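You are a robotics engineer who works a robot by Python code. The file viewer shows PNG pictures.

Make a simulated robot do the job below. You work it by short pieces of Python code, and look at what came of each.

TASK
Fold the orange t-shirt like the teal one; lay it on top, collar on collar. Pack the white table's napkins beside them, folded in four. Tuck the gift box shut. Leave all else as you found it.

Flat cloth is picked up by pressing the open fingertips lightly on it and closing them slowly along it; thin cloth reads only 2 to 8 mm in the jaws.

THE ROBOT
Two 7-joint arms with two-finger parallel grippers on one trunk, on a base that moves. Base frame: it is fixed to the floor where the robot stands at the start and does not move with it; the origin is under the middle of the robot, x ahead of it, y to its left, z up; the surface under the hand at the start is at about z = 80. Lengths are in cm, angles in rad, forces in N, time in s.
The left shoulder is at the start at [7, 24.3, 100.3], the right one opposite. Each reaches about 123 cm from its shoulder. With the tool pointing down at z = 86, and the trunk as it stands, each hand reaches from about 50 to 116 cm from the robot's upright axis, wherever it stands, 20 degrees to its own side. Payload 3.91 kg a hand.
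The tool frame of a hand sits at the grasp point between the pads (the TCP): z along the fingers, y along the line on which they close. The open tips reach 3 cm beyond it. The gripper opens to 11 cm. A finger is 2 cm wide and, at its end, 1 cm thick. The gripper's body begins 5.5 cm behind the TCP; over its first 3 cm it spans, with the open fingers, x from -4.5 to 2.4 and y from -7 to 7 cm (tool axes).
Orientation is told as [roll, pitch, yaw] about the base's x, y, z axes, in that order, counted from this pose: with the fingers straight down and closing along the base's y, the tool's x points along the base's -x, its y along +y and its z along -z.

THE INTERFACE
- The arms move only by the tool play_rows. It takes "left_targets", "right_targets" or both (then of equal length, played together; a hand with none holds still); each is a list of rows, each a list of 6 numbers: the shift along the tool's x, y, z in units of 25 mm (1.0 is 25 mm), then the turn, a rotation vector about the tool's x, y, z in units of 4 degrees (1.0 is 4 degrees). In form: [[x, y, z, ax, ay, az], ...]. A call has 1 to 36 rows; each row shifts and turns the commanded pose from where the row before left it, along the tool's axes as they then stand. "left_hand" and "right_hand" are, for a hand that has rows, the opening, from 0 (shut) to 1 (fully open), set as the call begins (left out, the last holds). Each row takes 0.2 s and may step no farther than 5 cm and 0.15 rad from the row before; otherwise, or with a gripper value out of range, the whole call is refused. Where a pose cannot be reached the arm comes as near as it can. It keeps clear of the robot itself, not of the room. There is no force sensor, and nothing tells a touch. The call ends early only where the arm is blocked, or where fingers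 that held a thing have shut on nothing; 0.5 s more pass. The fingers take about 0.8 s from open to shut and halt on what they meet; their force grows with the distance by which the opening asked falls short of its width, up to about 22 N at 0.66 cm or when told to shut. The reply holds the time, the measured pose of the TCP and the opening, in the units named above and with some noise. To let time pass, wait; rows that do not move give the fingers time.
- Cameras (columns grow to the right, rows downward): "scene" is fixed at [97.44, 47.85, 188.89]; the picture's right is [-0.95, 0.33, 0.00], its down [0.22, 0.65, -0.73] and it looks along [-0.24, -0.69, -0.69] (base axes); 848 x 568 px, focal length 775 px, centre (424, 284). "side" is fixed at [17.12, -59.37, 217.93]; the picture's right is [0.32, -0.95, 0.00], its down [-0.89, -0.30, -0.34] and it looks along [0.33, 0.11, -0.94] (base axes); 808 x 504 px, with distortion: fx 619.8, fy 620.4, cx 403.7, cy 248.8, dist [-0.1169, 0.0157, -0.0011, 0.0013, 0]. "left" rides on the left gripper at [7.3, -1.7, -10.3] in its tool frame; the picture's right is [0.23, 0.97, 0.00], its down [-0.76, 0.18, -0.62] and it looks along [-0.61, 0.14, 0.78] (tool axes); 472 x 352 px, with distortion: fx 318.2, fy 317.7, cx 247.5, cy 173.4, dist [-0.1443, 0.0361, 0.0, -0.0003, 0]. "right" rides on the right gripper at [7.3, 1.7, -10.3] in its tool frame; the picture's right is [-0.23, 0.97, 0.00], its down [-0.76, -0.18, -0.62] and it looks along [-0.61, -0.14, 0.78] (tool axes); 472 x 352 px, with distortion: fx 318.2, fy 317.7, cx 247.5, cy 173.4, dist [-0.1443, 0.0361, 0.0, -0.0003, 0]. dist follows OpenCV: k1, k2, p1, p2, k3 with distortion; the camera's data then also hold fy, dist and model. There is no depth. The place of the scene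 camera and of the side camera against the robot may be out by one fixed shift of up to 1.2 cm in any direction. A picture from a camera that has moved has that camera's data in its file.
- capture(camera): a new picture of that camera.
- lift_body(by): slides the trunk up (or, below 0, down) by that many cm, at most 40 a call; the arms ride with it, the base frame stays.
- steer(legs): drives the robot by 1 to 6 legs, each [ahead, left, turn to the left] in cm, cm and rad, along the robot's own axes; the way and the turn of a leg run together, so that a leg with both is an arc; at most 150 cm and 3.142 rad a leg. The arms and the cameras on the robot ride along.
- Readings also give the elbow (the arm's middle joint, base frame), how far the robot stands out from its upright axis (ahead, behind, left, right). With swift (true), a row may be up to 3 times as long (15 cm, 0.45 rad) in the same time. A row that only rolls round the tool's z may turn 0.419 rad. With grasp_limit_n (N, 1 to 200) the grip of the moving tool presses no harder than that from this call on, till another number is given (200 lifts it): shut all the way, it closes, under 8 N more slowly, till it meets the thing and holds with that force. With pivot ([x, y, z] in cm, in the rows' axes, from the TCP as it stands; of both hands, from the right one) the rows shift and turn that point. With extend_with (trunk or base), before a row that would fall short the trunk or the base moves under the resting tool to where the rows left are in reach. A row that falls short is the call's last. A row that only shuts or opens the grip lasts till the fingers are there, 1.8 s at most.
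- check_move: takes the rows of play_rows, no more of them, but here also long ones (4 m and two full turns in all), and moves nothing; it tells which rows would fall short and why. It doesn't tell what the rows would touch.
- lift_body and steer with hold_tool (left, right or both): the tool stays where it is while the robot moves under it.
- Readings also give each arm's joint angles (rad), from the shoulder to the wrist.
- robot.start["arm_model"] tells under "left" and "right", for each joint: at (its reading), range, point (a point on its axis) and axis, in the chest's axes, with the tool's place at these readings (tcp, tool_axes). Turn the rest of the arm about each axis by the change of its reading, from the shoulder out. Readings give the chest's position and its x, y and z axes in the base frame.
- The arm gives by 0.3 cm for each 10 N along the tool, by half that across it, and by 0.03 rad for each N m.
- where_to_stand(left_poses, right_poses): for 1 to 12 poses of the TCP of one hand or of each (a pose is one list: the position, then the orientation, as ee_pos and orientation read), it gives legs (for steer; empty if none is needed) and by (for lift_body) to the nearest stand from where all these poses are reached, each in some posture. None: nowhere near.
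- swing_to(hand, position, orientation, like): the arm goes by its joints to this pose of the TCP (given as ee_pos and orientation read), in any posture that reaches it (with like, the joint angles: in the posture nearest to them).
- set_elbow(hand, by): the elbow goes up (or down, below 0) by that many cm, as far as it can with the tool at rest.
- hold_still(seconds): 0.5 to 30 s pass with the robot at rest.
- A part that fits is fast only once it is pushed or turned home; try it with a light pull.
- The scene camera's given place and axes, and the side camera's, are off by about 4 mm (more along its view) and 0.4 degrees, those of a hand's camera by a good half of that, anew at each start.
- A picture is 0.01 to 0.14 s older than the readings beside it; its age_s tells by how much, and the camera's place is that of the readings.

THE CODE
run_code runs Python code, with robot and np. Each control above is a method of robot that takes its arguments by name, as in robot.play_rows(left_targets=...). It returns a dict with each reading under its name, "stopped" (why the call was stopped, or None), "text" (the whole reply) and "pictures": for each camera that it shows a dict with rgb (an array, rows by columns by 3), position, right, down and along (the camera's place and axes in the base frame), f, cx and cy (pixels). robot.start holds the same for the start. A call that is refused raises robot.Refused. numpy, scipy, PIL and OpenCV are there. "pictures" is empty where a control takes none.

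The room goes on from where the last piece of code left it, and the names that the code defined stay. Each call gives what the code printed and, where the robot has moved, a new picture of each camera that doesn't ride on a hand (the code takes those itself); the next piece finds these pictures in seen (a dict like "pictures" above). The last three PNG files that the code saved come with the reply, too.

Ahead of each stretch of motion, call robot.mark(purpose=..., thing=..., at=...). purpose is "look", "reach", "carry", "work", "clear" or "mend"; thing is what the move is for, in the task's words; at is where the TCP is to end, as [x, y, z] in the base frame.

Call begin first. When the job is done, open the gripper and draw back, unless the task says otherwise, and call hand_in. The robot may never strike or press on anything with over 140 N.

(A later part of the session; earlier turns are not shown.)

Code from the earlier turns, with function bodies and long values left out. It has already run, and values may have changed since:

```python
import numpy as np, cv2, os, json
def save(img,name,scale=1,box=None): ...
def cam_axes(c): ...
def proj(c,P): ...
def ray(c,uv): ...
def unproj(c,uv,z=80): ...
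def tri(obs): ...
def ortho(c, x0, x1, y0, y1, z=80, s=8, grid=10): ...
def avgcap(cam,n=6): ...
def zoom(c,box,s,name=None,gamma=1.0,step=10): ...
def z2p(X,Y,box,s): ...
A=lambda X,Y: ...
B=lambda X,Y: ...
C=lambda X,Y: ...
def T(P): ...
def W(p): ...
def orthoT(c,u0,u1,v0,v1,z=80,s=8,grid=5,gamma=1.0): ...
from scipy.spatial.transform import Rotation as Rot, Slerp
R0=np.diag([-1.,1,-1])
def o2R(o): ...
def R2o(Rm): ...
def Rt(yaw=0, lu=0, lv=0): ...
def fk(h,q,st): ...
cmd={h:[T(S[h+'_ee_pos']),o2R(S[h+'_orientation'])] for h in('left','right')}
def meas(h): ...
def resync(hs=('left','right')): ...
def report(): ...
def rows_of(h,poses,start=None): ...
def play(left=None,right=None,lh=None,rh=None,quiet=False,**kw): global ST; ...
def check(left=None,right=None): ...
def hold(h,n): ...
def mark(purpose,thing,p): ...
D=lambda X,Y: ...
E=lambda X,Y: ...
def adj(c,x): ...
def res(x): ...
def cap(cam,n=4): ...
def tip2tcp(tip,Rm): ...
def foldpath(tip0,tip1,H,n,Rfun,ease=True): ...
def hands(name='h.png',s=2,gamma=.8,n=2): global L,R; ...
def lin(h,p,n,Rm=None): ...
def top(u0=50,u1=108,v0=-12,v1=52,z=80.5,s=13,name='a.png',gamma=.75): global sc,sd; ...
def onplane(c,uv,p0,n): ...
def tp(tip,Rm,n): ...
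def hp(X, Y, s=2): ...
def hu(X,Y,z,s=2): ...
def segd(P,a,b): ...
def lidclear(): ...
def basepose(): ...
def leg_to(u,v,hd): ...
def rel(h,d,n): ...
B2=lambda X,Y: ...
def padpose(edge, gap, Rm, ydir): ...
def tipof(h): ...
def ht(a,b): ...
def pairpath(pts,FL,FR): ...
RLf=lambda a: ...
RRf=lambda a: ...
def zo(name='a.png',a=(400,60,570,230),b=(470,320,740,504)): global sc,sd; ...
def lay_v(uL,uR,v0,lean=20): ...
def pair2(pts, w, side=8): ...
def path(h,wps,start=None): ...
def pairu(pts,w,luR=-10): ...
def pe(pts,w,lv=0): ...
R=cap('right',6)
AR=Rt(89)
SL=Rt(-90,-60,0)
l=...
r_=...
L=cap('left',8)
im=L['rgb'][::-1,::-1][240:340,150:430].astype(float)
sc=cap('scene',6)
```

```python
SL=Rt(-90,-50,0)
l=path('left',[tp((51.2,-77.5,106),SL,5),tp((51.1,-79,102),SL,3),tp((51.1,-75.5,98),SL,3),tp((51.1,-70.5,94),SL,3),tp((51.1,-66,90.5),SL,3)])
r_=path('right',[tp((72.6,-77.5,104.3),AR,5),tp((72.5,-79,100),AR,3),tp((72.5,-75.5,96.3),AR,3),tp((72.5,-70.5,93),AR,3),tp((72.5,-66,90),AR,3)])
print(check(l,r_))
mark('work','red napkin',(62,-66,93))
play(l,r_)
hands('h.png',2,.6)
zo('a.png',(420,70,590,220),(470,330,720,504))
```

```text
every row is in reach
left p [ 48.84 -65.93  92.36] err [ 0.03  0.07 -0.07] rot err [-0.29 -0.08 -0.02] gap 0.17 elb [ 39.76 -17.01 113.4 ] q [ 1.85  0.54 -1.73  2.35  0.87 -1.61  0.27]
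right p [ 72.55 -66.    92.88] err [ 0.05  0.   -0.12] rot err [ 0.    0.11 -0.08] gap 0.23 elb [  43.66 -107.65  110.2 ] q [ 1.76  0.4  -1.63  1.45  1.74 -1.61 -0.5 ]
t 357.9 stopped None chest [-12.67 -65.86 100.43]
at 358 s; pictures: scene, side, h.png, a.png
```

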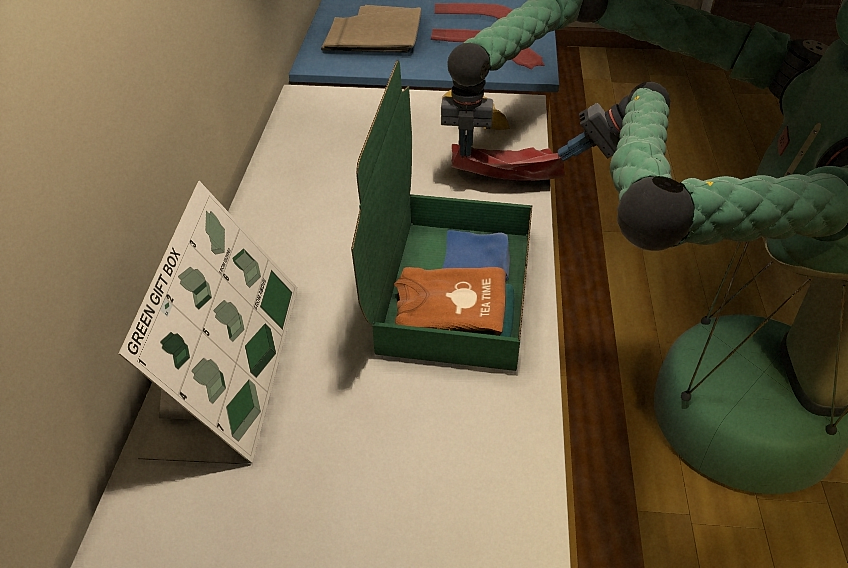

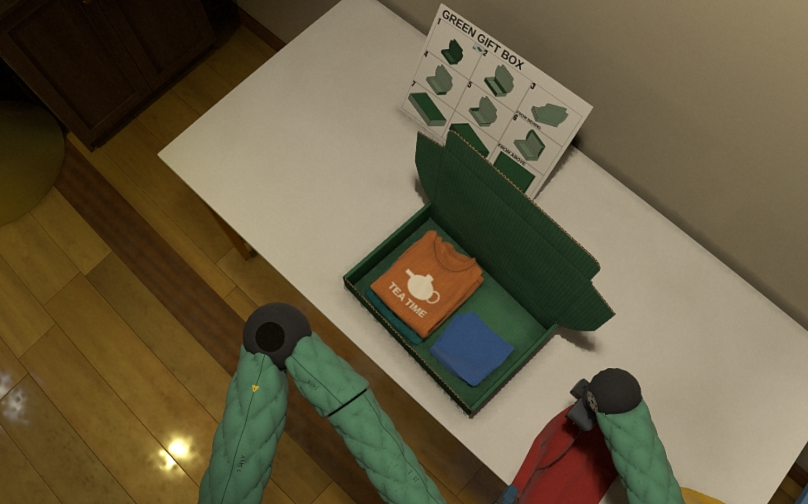

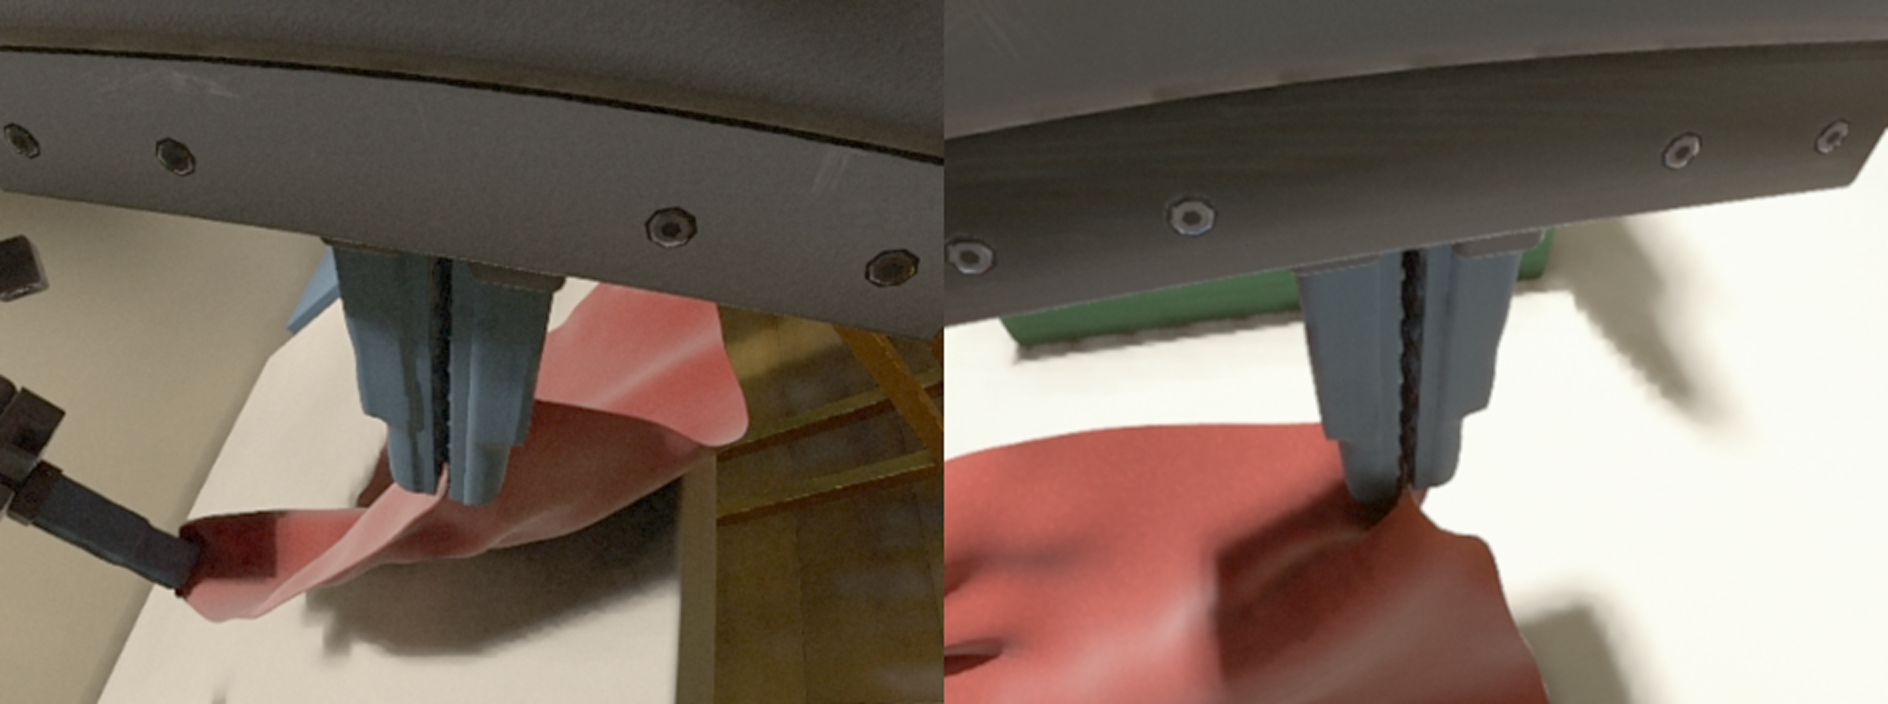

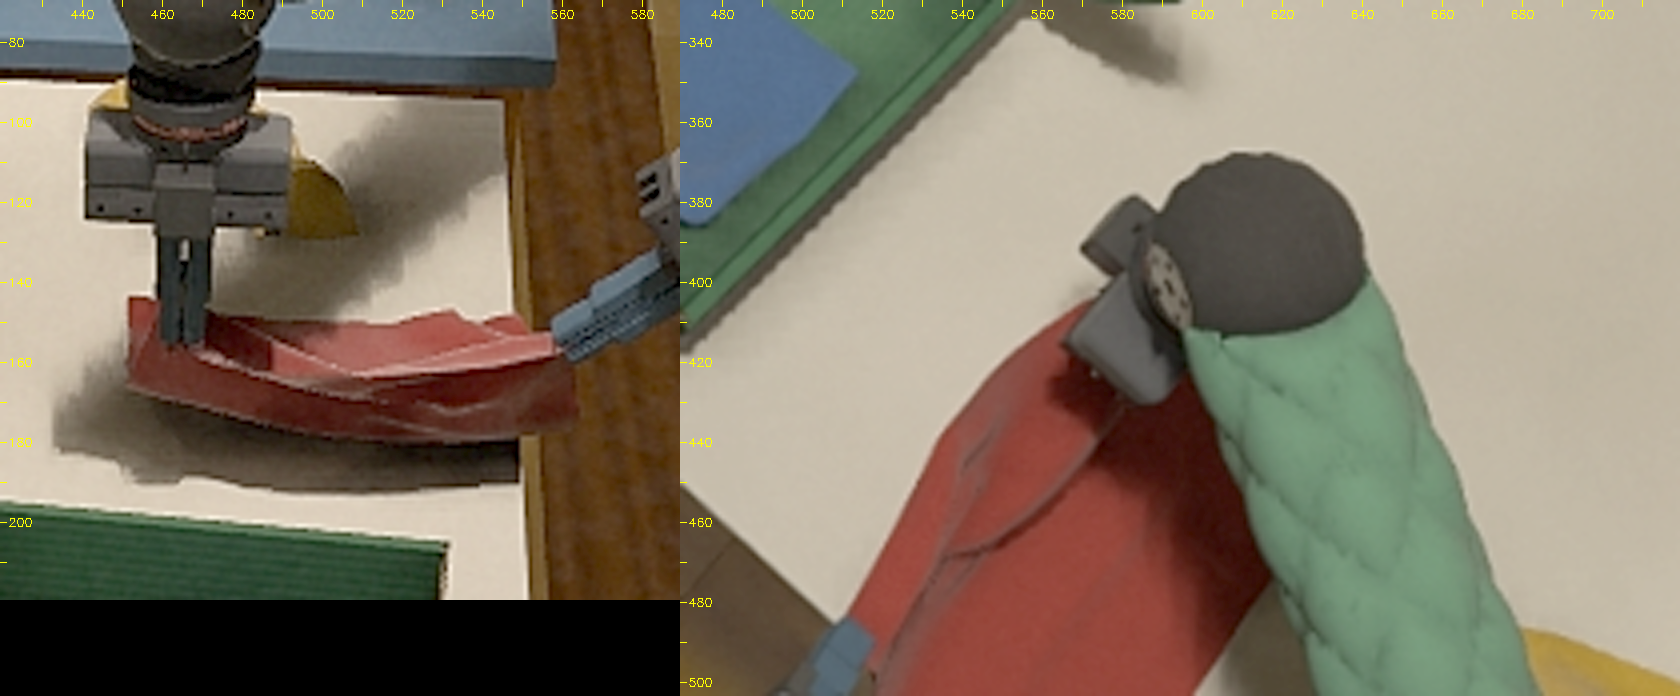

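```python
l=path('left',[tp((51.1,-62.3,86.8),SL,2),tp((51.1,-59.3,83),SL,3),tp((51.1,-58,80.8),SL,2)])
r_=path('right',[tp((72.5,-62.3,86.5),AR,2),tp((72.5,-59.3,82.8),AR,3),tp((72.5,-58,80.6),AR,2)])
print(check(l,r_))
mark('work','red napkin',(62,-58,83.6))
play(l,r_,quiet=True)
mark('clear','red napkin',(62,-70,97))
dS=SL[:,2]; t=np.array([51.1,-58,80.8])
l=path('left',[tp(t,SL,2),tp(t-dS*4.5,SL,3),tp((48,-63,91),Rt(-60,-25,0),6),tp((52,-70,95),Rt(-10,-5,0),8)])
r_=path('right',[tp((73.3,-58,80.6),AR,2),tp((74,-58.5,84.5),AR,3),tp((74,-64,92),Rt(55),6),tp((73.5,-71,95),Rt(5,-5,0),8)])
print(check(l,r_))
play(l,r_,lh=3.5,rh=3.5,grasp_limit_n=200)
hands('h.png',2,.6)
top(44,84,-90,-54,80.3,22)
```

```text
every row is in reach
every row is in reach
left p [ 51.78 -70.02  97.98] err [ 0.04 -0.02 -0.01] rot err [-0.05  0.12 -0.06] gap 3.46 elb [ 42.09 -20.78 111.4 ] q [ 1.78  0.46 -1.47  1.95  1.72 -1.67  1.32]
right p [ 73.31 -71.09  97.83] err [ 0.07 -0.09 -0.16] rot err [0.12 0.29 0.09] gap 3.53 elb [  40.98 -111.47  114.8 ] q [ 1.87  0.47 -1.69  1.49  1.76 -1.56  0.92]
t 364.9 stopped None chest [-12.65 -65.97 100.43]
at 365 s; pictures: scene, side, h.png, a.png
```

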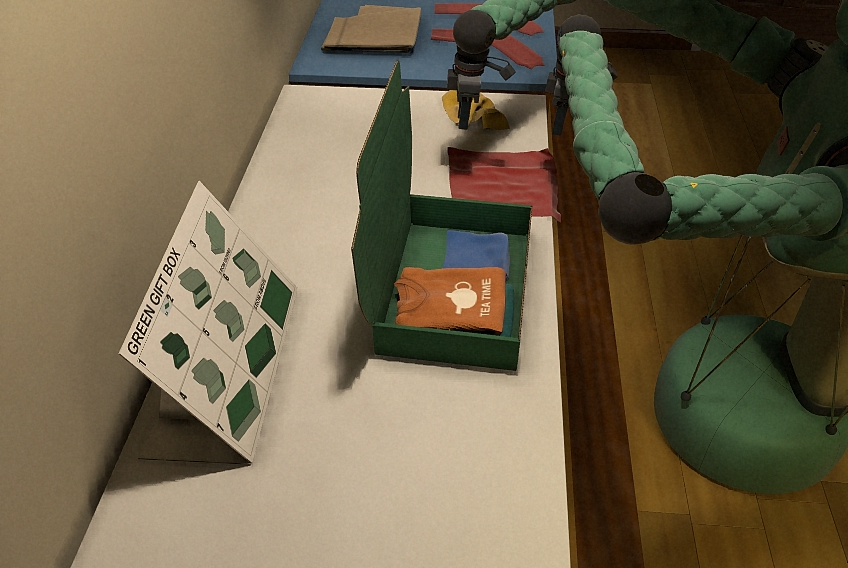

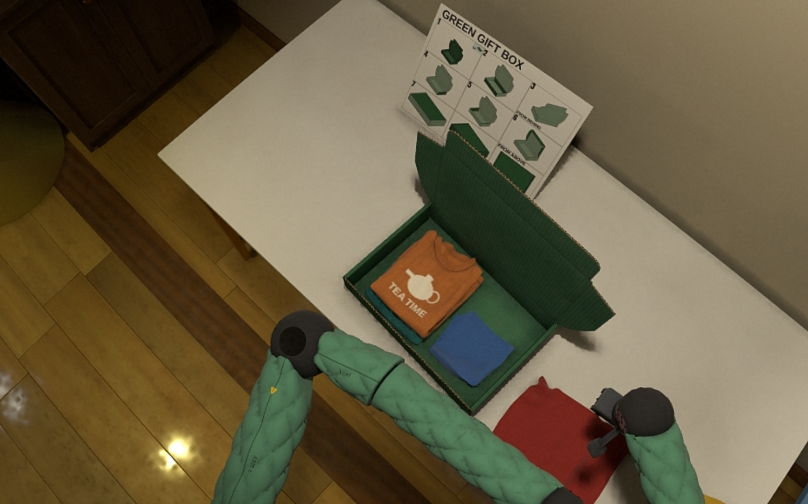

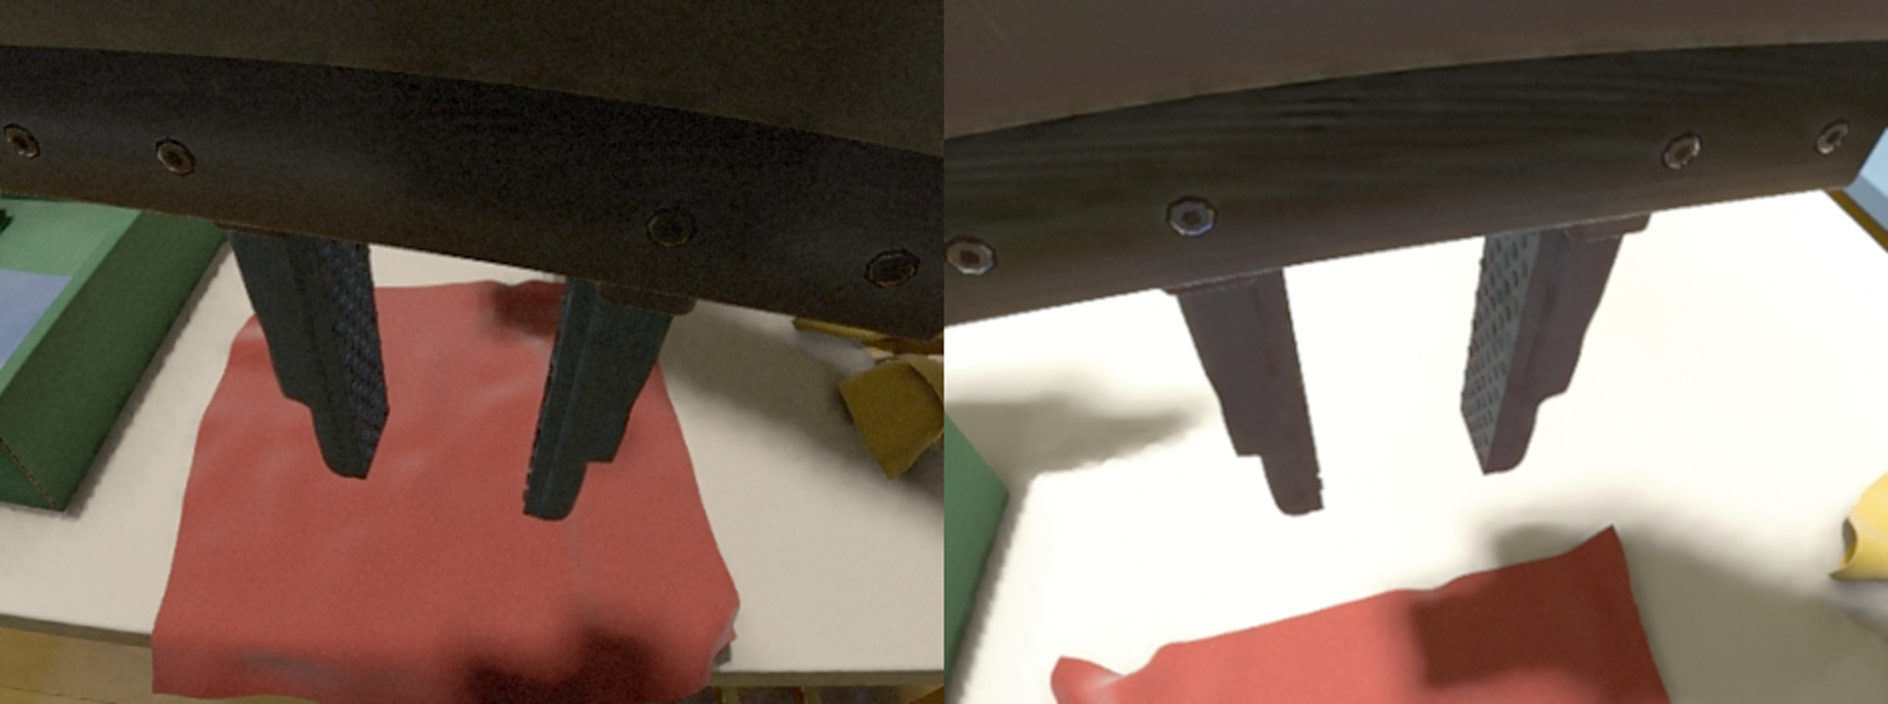

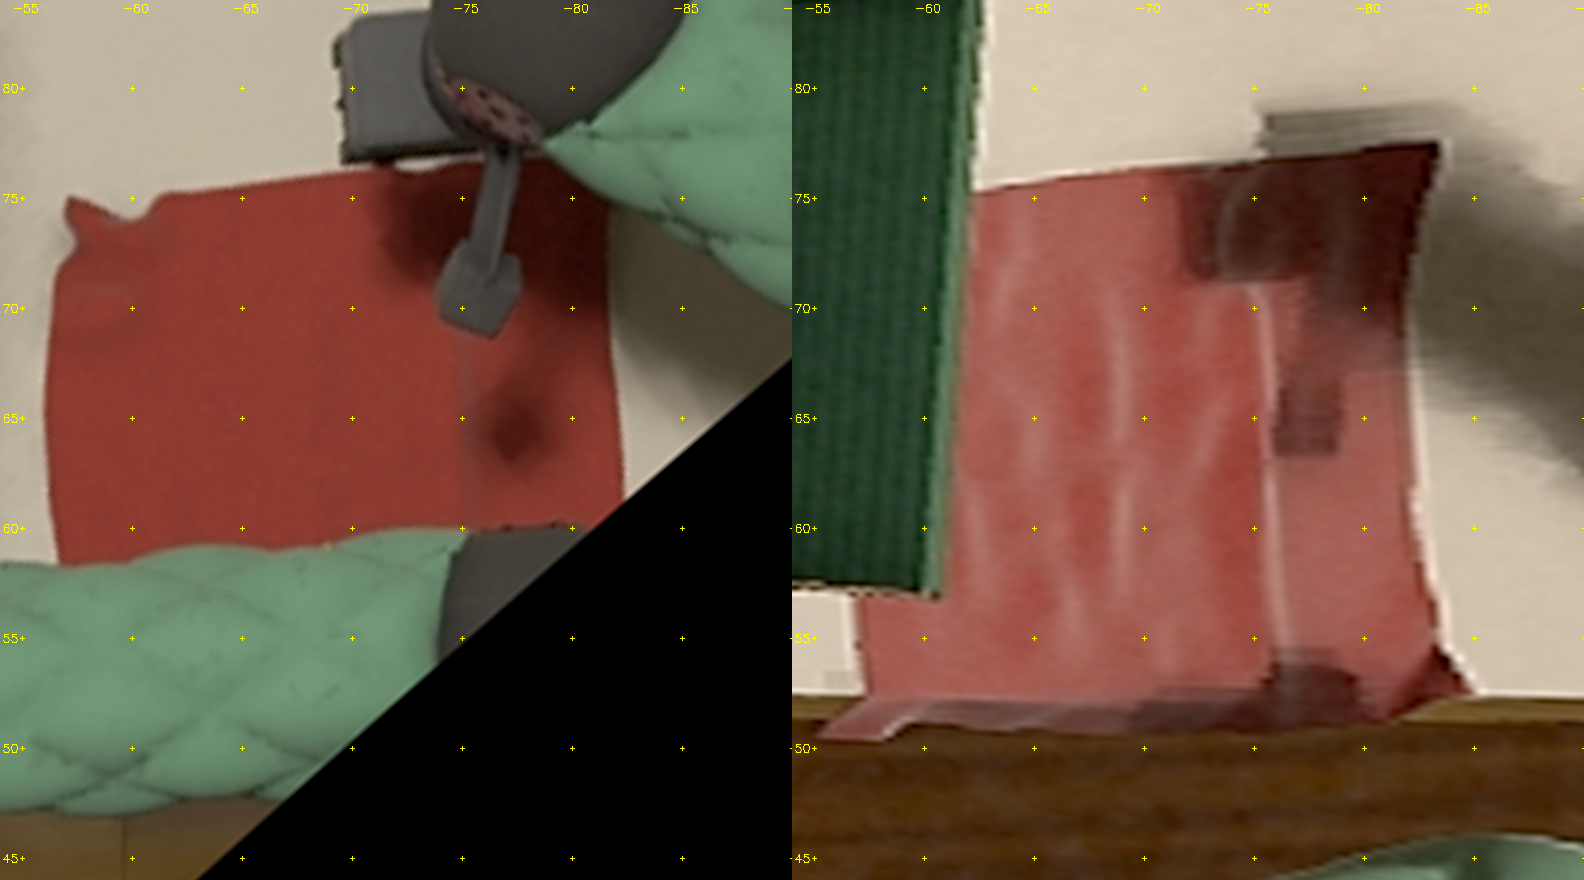

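```python
print([hu(x,y,80.1).round(1) for x,y in [(154,632),(175,545),(200,430),(232,345),(738,603),(703,500),(665,375)]])
pL=np.array([53.7,-70.2,79.8]); pR=np.array([74.2,-69.35,79.82]); AL=Rt(2); AR=Rt(2)
l=path('left',[tp(pL+[0,0,3],AL,5),tp(pL,AL,3)]); r_=path('right',[tp(pR+[0,0,3],AR,5),tp(pR,AR,3)])
print(check(l,r_))
mark('reach','red napkin',pL+[0,0,3])
play(l,r_,lh=3.7,rh=3.7)
play(hold('left',13),hold('right',13),lh=0,rh=0,grasp_limit_n=7)
hands('h.png',2,.6)
```

```text
[array([ 52.1, -57.1,  80.1]), array([ 56.3, -56.8,  80.1]), array([ 63.2, -55.9,  80.1]), array([ 69.7, -55.9,  80.1]), array([ 54.8, -83.1,  80.1]), array([ 60.2, -82.5,  80.1]), array([ 68.7, -82. ,  80.1])]
every row is in reach
left p [ 53.74 -70.17  83.07] err [0.04 0.03 0.27] rot err [ 0.01 -0.23 -0.12] gap 3.66 elb [ 43.29 -21.01 103.2 ] q [ 1.62  0.46 -1.59  1.92  1.61 -1.56  1.49]
right p [ 74.19 -69.43  83.12] err [-0.01 -0.08  0.3 ] rot err [ 0.   -0.11 -0.12] gap 3.53 elb [  43.49 -109.48  107.2 ] q [ 1.72  0.43 -1.74  1.46  1.71 -1.47  0.97]
t 367.1 stopped None chest [-12.82 -65.94 100.44]
left p [ 53.73 -70.15  83.07] err [0.03 0.05 0.27] rot err [ 0.01 -0.23 -0.  ] gap 0.2 elb [ 43.25 -20.92 103.2 ] q [ 1.62  0.46 -1.59  1.92  1.6  -1.56  1.49]
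right p [ 74.26 -69.37  83.13] err [ 0.06 -0.02  0.31] rot err [ 0.11  0.29 -0.29] gap 0.23 elb [  43.54 -109.34  107.5 ] q [ 1.72  0.43 -1.75  1.45  1.72 -1.47  0.97]
t 372.6 stopped None chest [-12.79 -65.95 100.51]
at 373 s; pictures: scene, side, h.png
```

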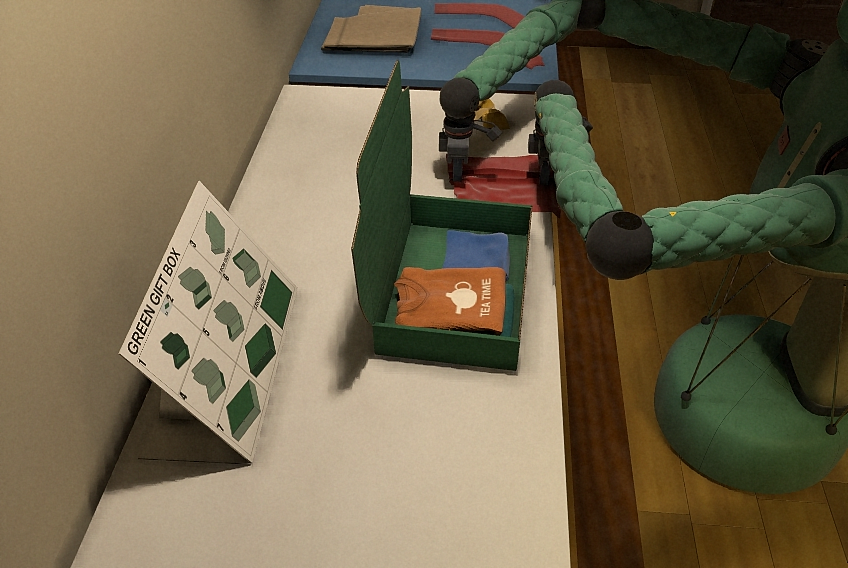

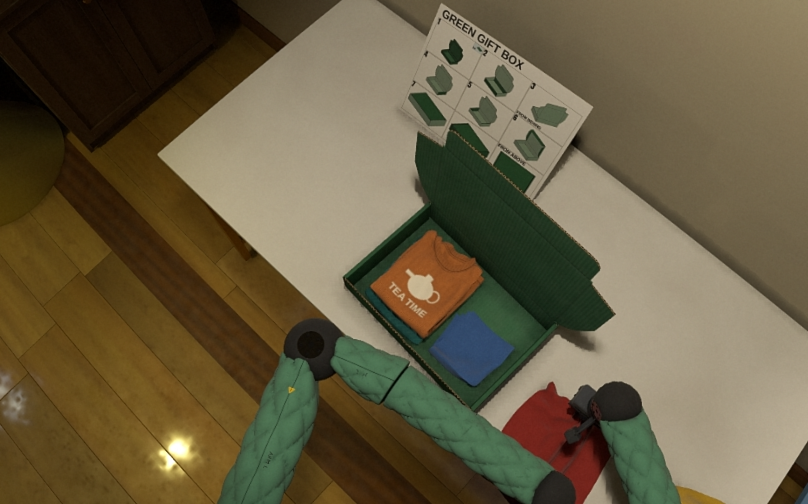

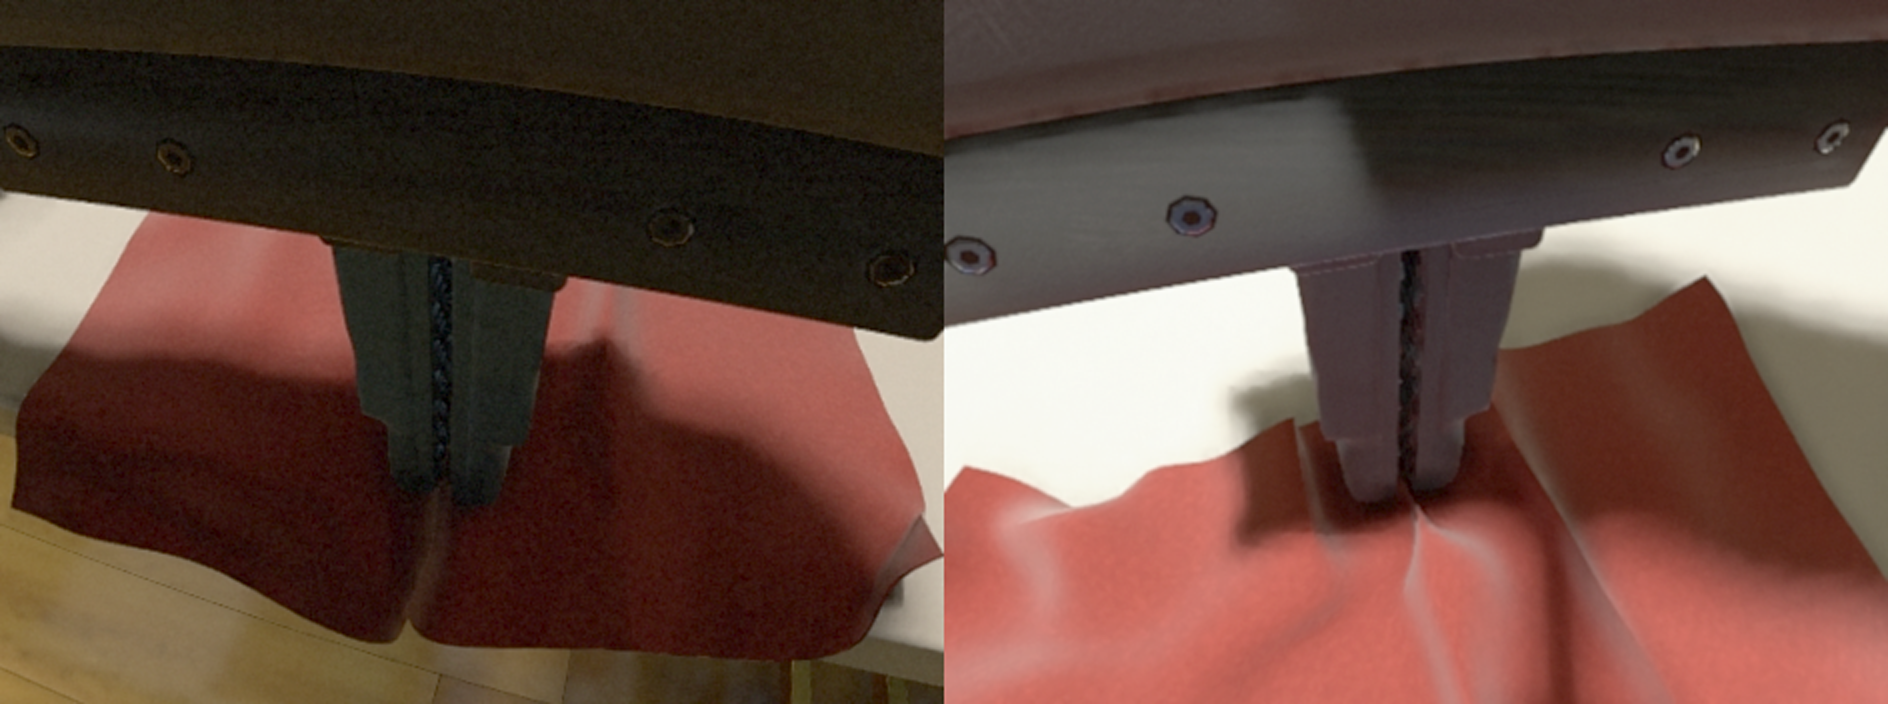

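```python
w=10.2
l,r_=pairu([((63.95,-69.9,81.5),2.3,0,2),((63.8,-73,89),1.5,0,4),((63.4,-78.5,94.2),0,0,4),((63.3,-79.8,94.2),0,0,2)],w,luR=0)
print(check(l,r_))
mark('work','red napkin',(63.3,-79.8,97.2))
play(l,r_,lh=0,rh=0,grasp_limit_n=20)
hands('h.png',2,.6)
zo('a.png',(420,70,590,220),(500,330,720,504))
```

```text
every row is in reach
left p [ 53.19 -79.77  97.18] err [ 0.09  0.03 -0.02] rot err [ 0.11 -0.   -0.01] gap 0.2 elb [ 45.24 -30.32 110.9 ] q [ 1.76  0.28 -1.48  1.77  1.77 -1.68  1.51]
right p [ 73.62 -79.82  97.02] err [ 0.12 -0.02 -0.18] rot err [0.17 0.29 0.22] gap 0.2 elb [  38.78 -116.61  113.4 ] q [ 1.86  0.58 -1.69  1.49  1.8  -1.62  0.9 ]
t 376.0 stopped None chest [-12.63 -66.1  100.4 ]
at 377 s; pictures: scene, side, h.png, a.png
```

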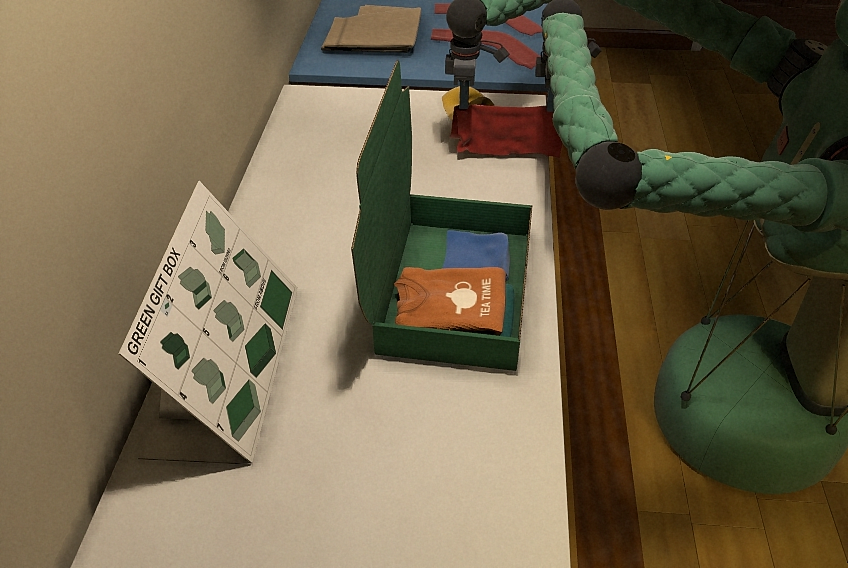

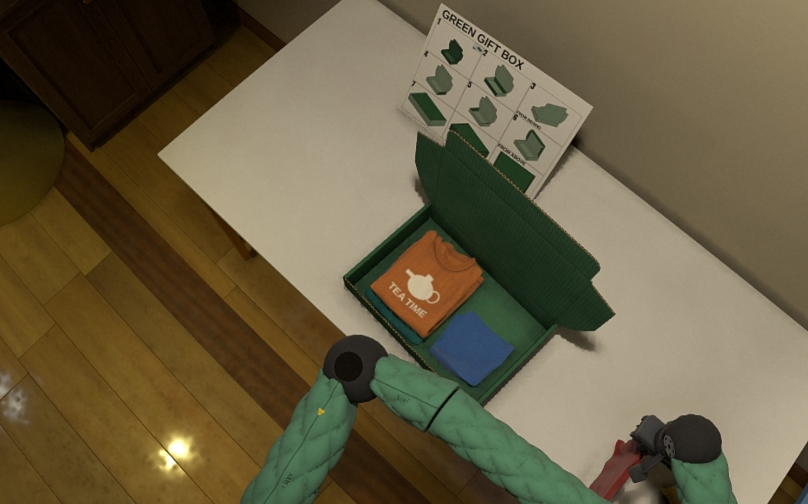

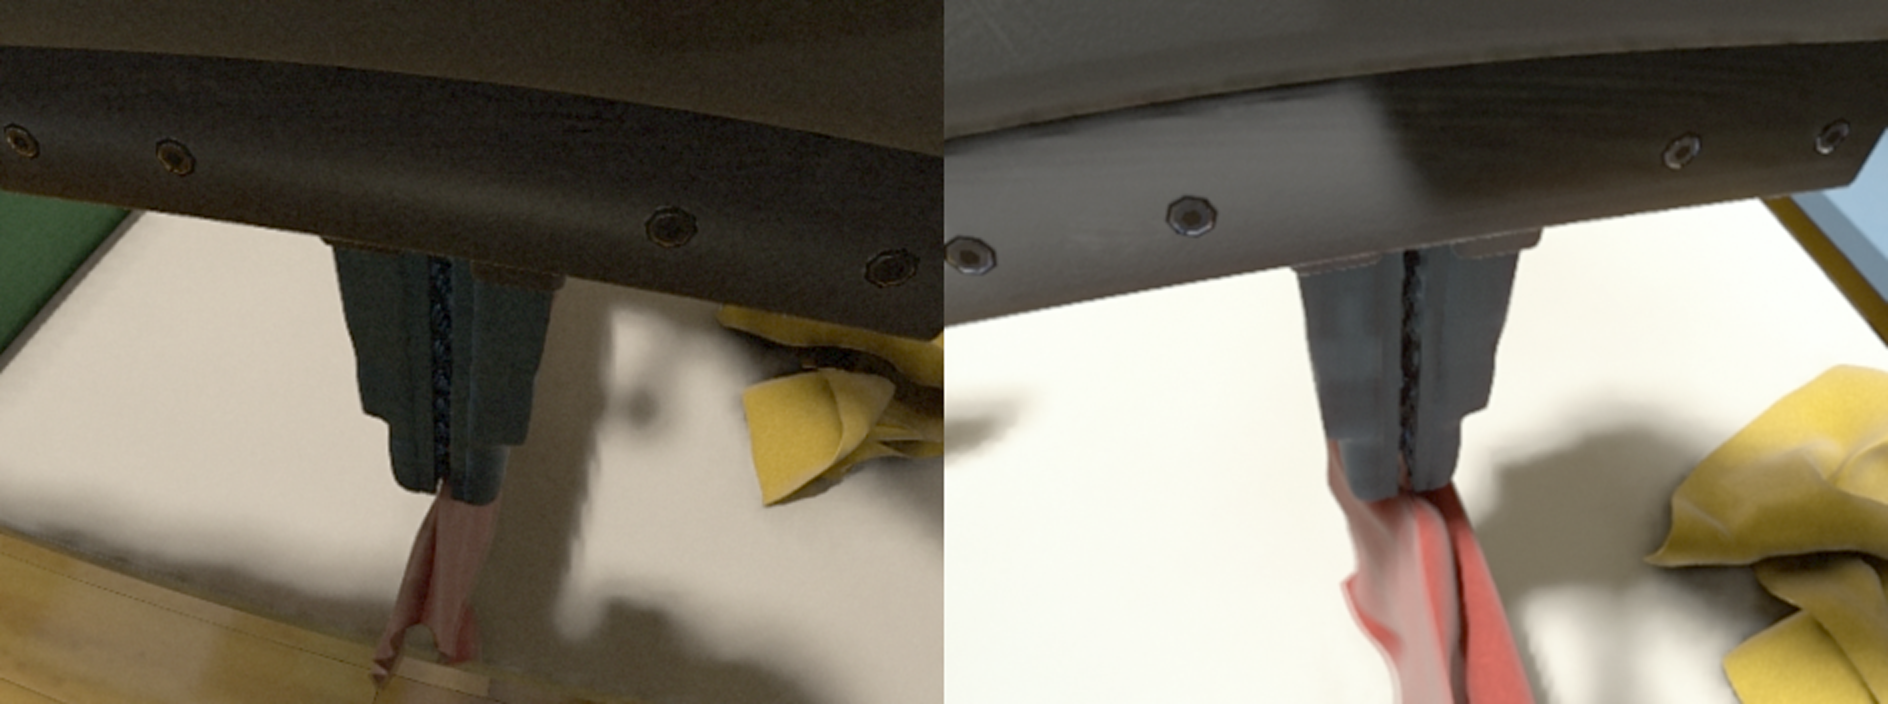

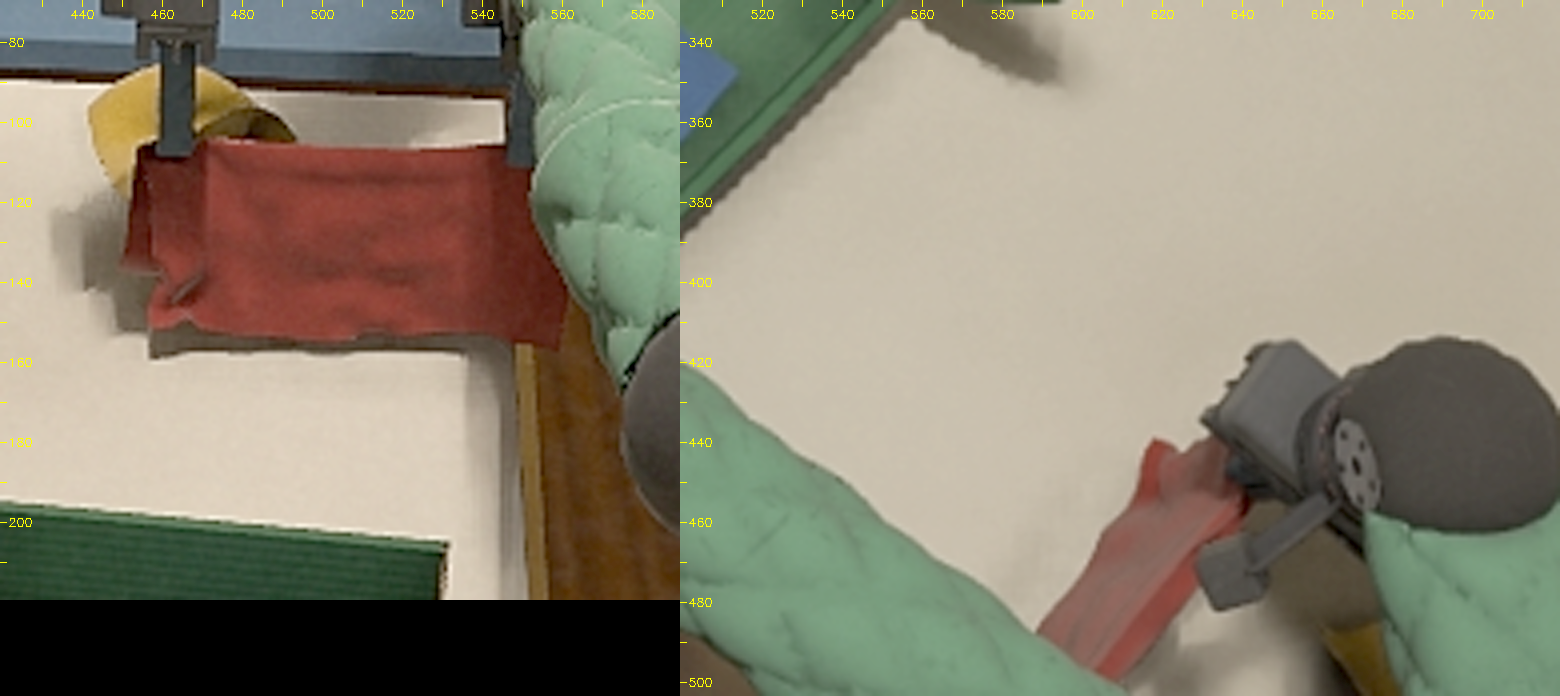

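```python
Lyel2,Ryel2=L,R
l,r_=pairu([((63.3,-78.6,92.3),0,-3,3),((63.3,-75,90.4),0,-8,3),((63.3,-70,85.4),0,-15,4),((63.3,-66.3,81.05),0,-21,4)],w,luR=0)
print(check(l,r_))
mark('work','red napkin',(63.3,-65.3,83.9))
play(l,r_)
lidclear()
hands('h.png',2,.6)
top(44,84,-90,-54,80.3,22)
```

```text
every row is in reach
left p [ 53.27 -65.08  83.82] err [ 0.17  0.14 -0.03] rot err [0.09 0.11 0.11] gap 0.2 elb [ 37.66 -10.82  97.6 ] q [ 1.49  0.67 -1.44  2.03  1.62 -1.31  1.34]
right p [ 73.63 -65.04  83.82] err [ 0.13  0.18 -0.03] rot err [-0.03  0.17 -0.12] gap 0.2 elb [ 45.62 -99.77 111.1 ] q [ 1.78  0.24 -1.87  1.36  1.65 -1.7   1.07]
t 380.8 stopped None chest [-12.65 -65.78 100.8 ]
left wrist [ 53.29 -58.3  101.57] forearm axis to lid 31.0
right wrist [ 73.7  -58.23 101.55] forearm axis to lid 10.8
at 381 s; pictures: scene, side, h.png, a.png
```

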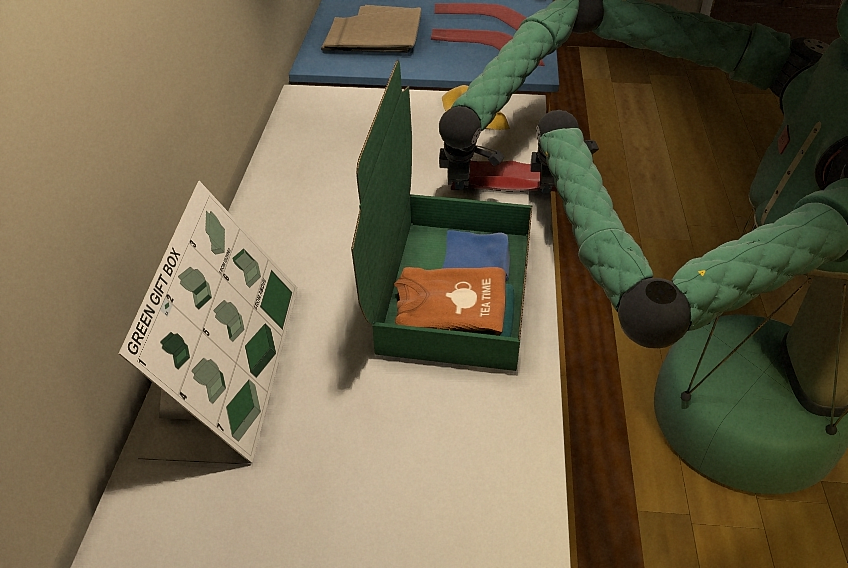

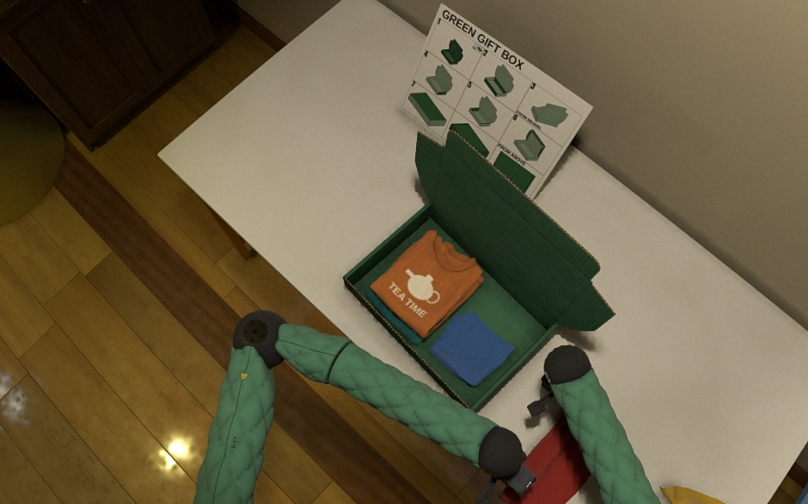

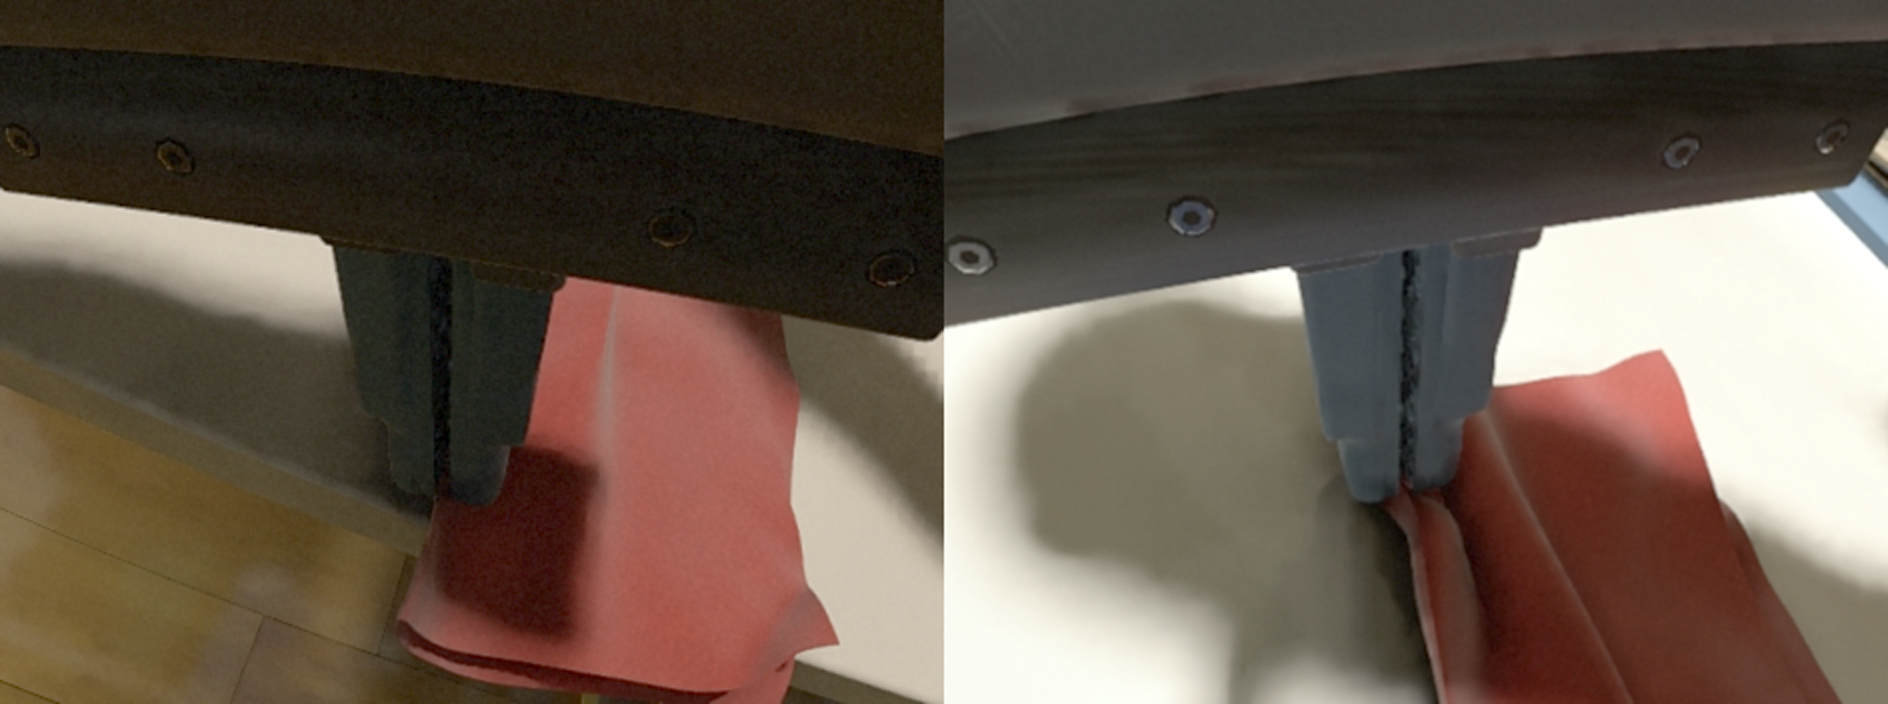

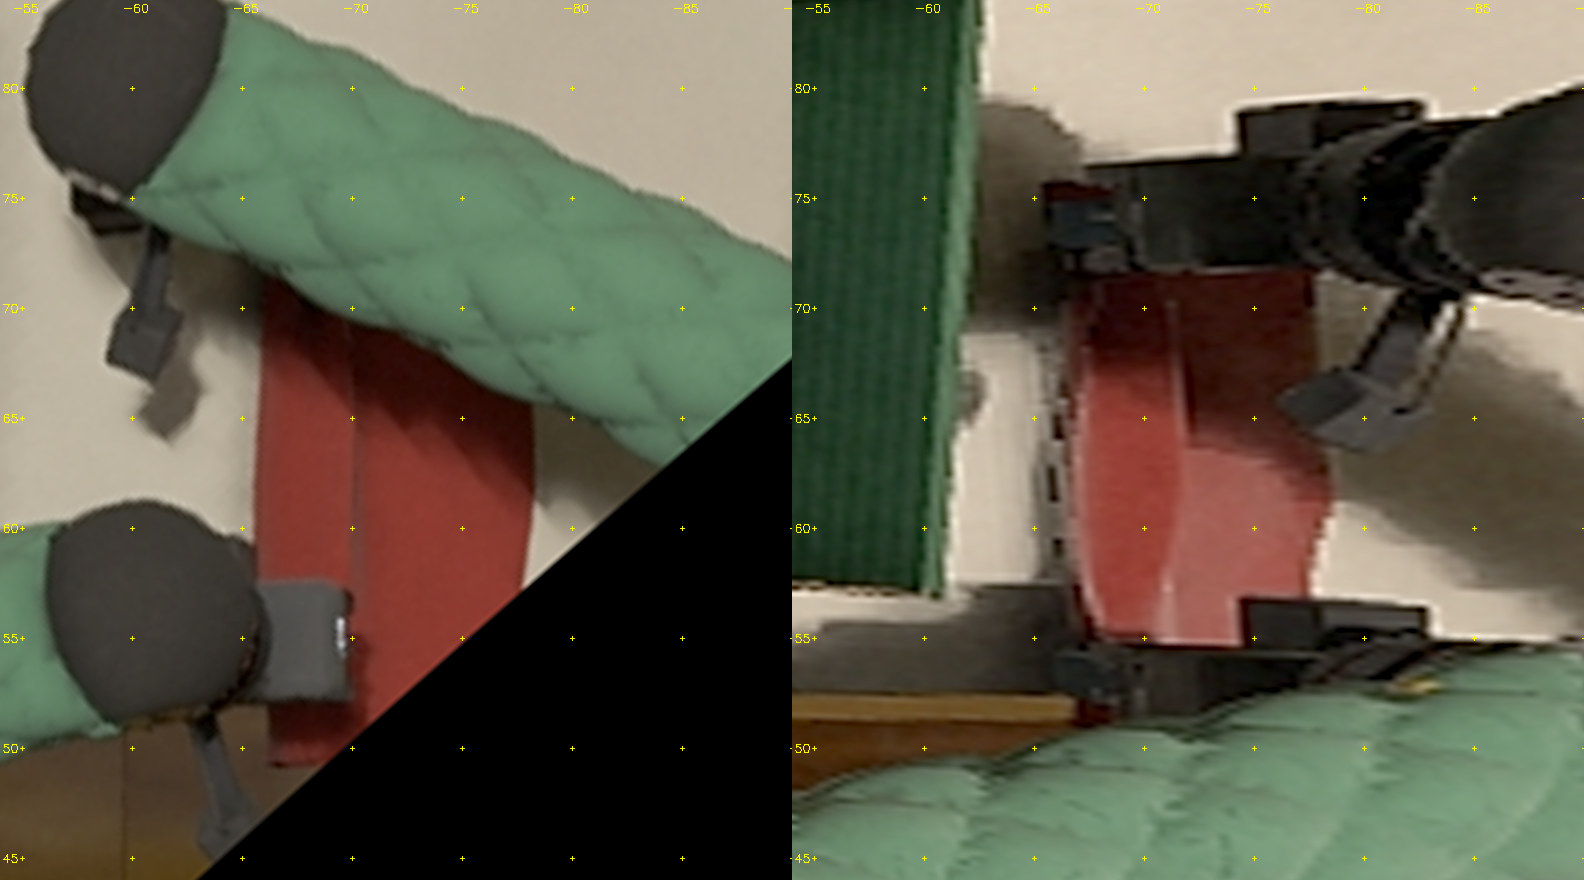

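```python
def RS(h,a,side=6,yw=0):
    s=1 if h=='left' else -1
    return (Rot.from_euler('z',yw,degrees=True)*Rot.from_euler('y',a,degrees=True)*Rot.from_euler('x',-s*side,degrees=True)*Rot.from_euler('z',-90*s,degrees=True)).as_matrix()@R0
def pair3(pts,w,side=6):
    La=[];Ra=[]
    for c,yw,a,n in pts:
        hv=np.array([-np.sin(np.radians(yw)),np.cos(np.radians(yw)),0])*w
        La.append(tp(np.array(c)+hv,RS('left',a,side,yw),n)); Ra.append(tp(np.array(c)-hv,RS('right',a,side,yw),n))
    return La,Ra
print(np.round(RS('left',0,6)-Rt(-90,0,6),3))
tl=tipof('left'); tr=tipof('right'); RLc=cmd['left'][1]; RRc=cmd['right'][1]
La,Ra=pair3([((46.5,-71.8,81.2),0,-60,7)],4.6)
l=path('left',[tp(tl,RLc,2),tp(tl+[0,1.3,3.5],RLc,2),tp((49,-63,89),Rt(-35,-15,10),6),tp((45,-64,86),RS('left',-42,6,12),7)]+La)
r_=path('right',[tp(tr,RRc,2),tp(tr+[0,1.3,3.5],RRc,2),tp((67,-75,91),Rt(35,-8,3),6),tp((53,-81,89),RS('right',-38,6,-12),7)]+Ra)
print(check(l,r_))
mark('reach','red napkin',(44,-71.8,82.7))
play(l[:4],r_[:4],lh=1.9,rh=1.9,grasp_limit_n=200,quiet=True)
play(l[4:],r_[4:],lh=5.5,rh=5.5)
hands('h.png',2,.6)
top(44,84,-90,-54,80.3,22)
```

```text
[[ 0.  0. -0.]
 [ 0. -0. -0.]
 [-0.  0. -0.]]
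right hand would fall short: row 22, 23, 24 (row 22: joint 4 at its end (1 is at the shoulder); short by 1.0 cm and 0.035 rad; the last pose is in reach with the trunk moved by 10.0 cm; with extend_with the robot looks for a place from which the rows are in reach)
left p [ 43.76 -66.14  84.02] err [-0.15  0.75  1.33] rot err [-0.48  5.39  3.49] gap 5.48 elb [ 41.77 -18.84 108.6 ] q [ 1.76  0.5  -1.88  2.46  0.6  -1.66  0.47]
right p [ 46.19 -78.42  85.8 ] err [ 2.27 -1.71  3.11] rot err [ 0.73  8.77 -4.64] gap 5.51 elb [  31.16 -127.77  110.  ] q [ 1.85  0.83 -1.93  2.52  0.64 -1.45  0.3 ]
t 388.0 stopped None chest [-12.9  -66.03 100.45]
at 388 s; pictures: scene, side, h.png, a.png
```

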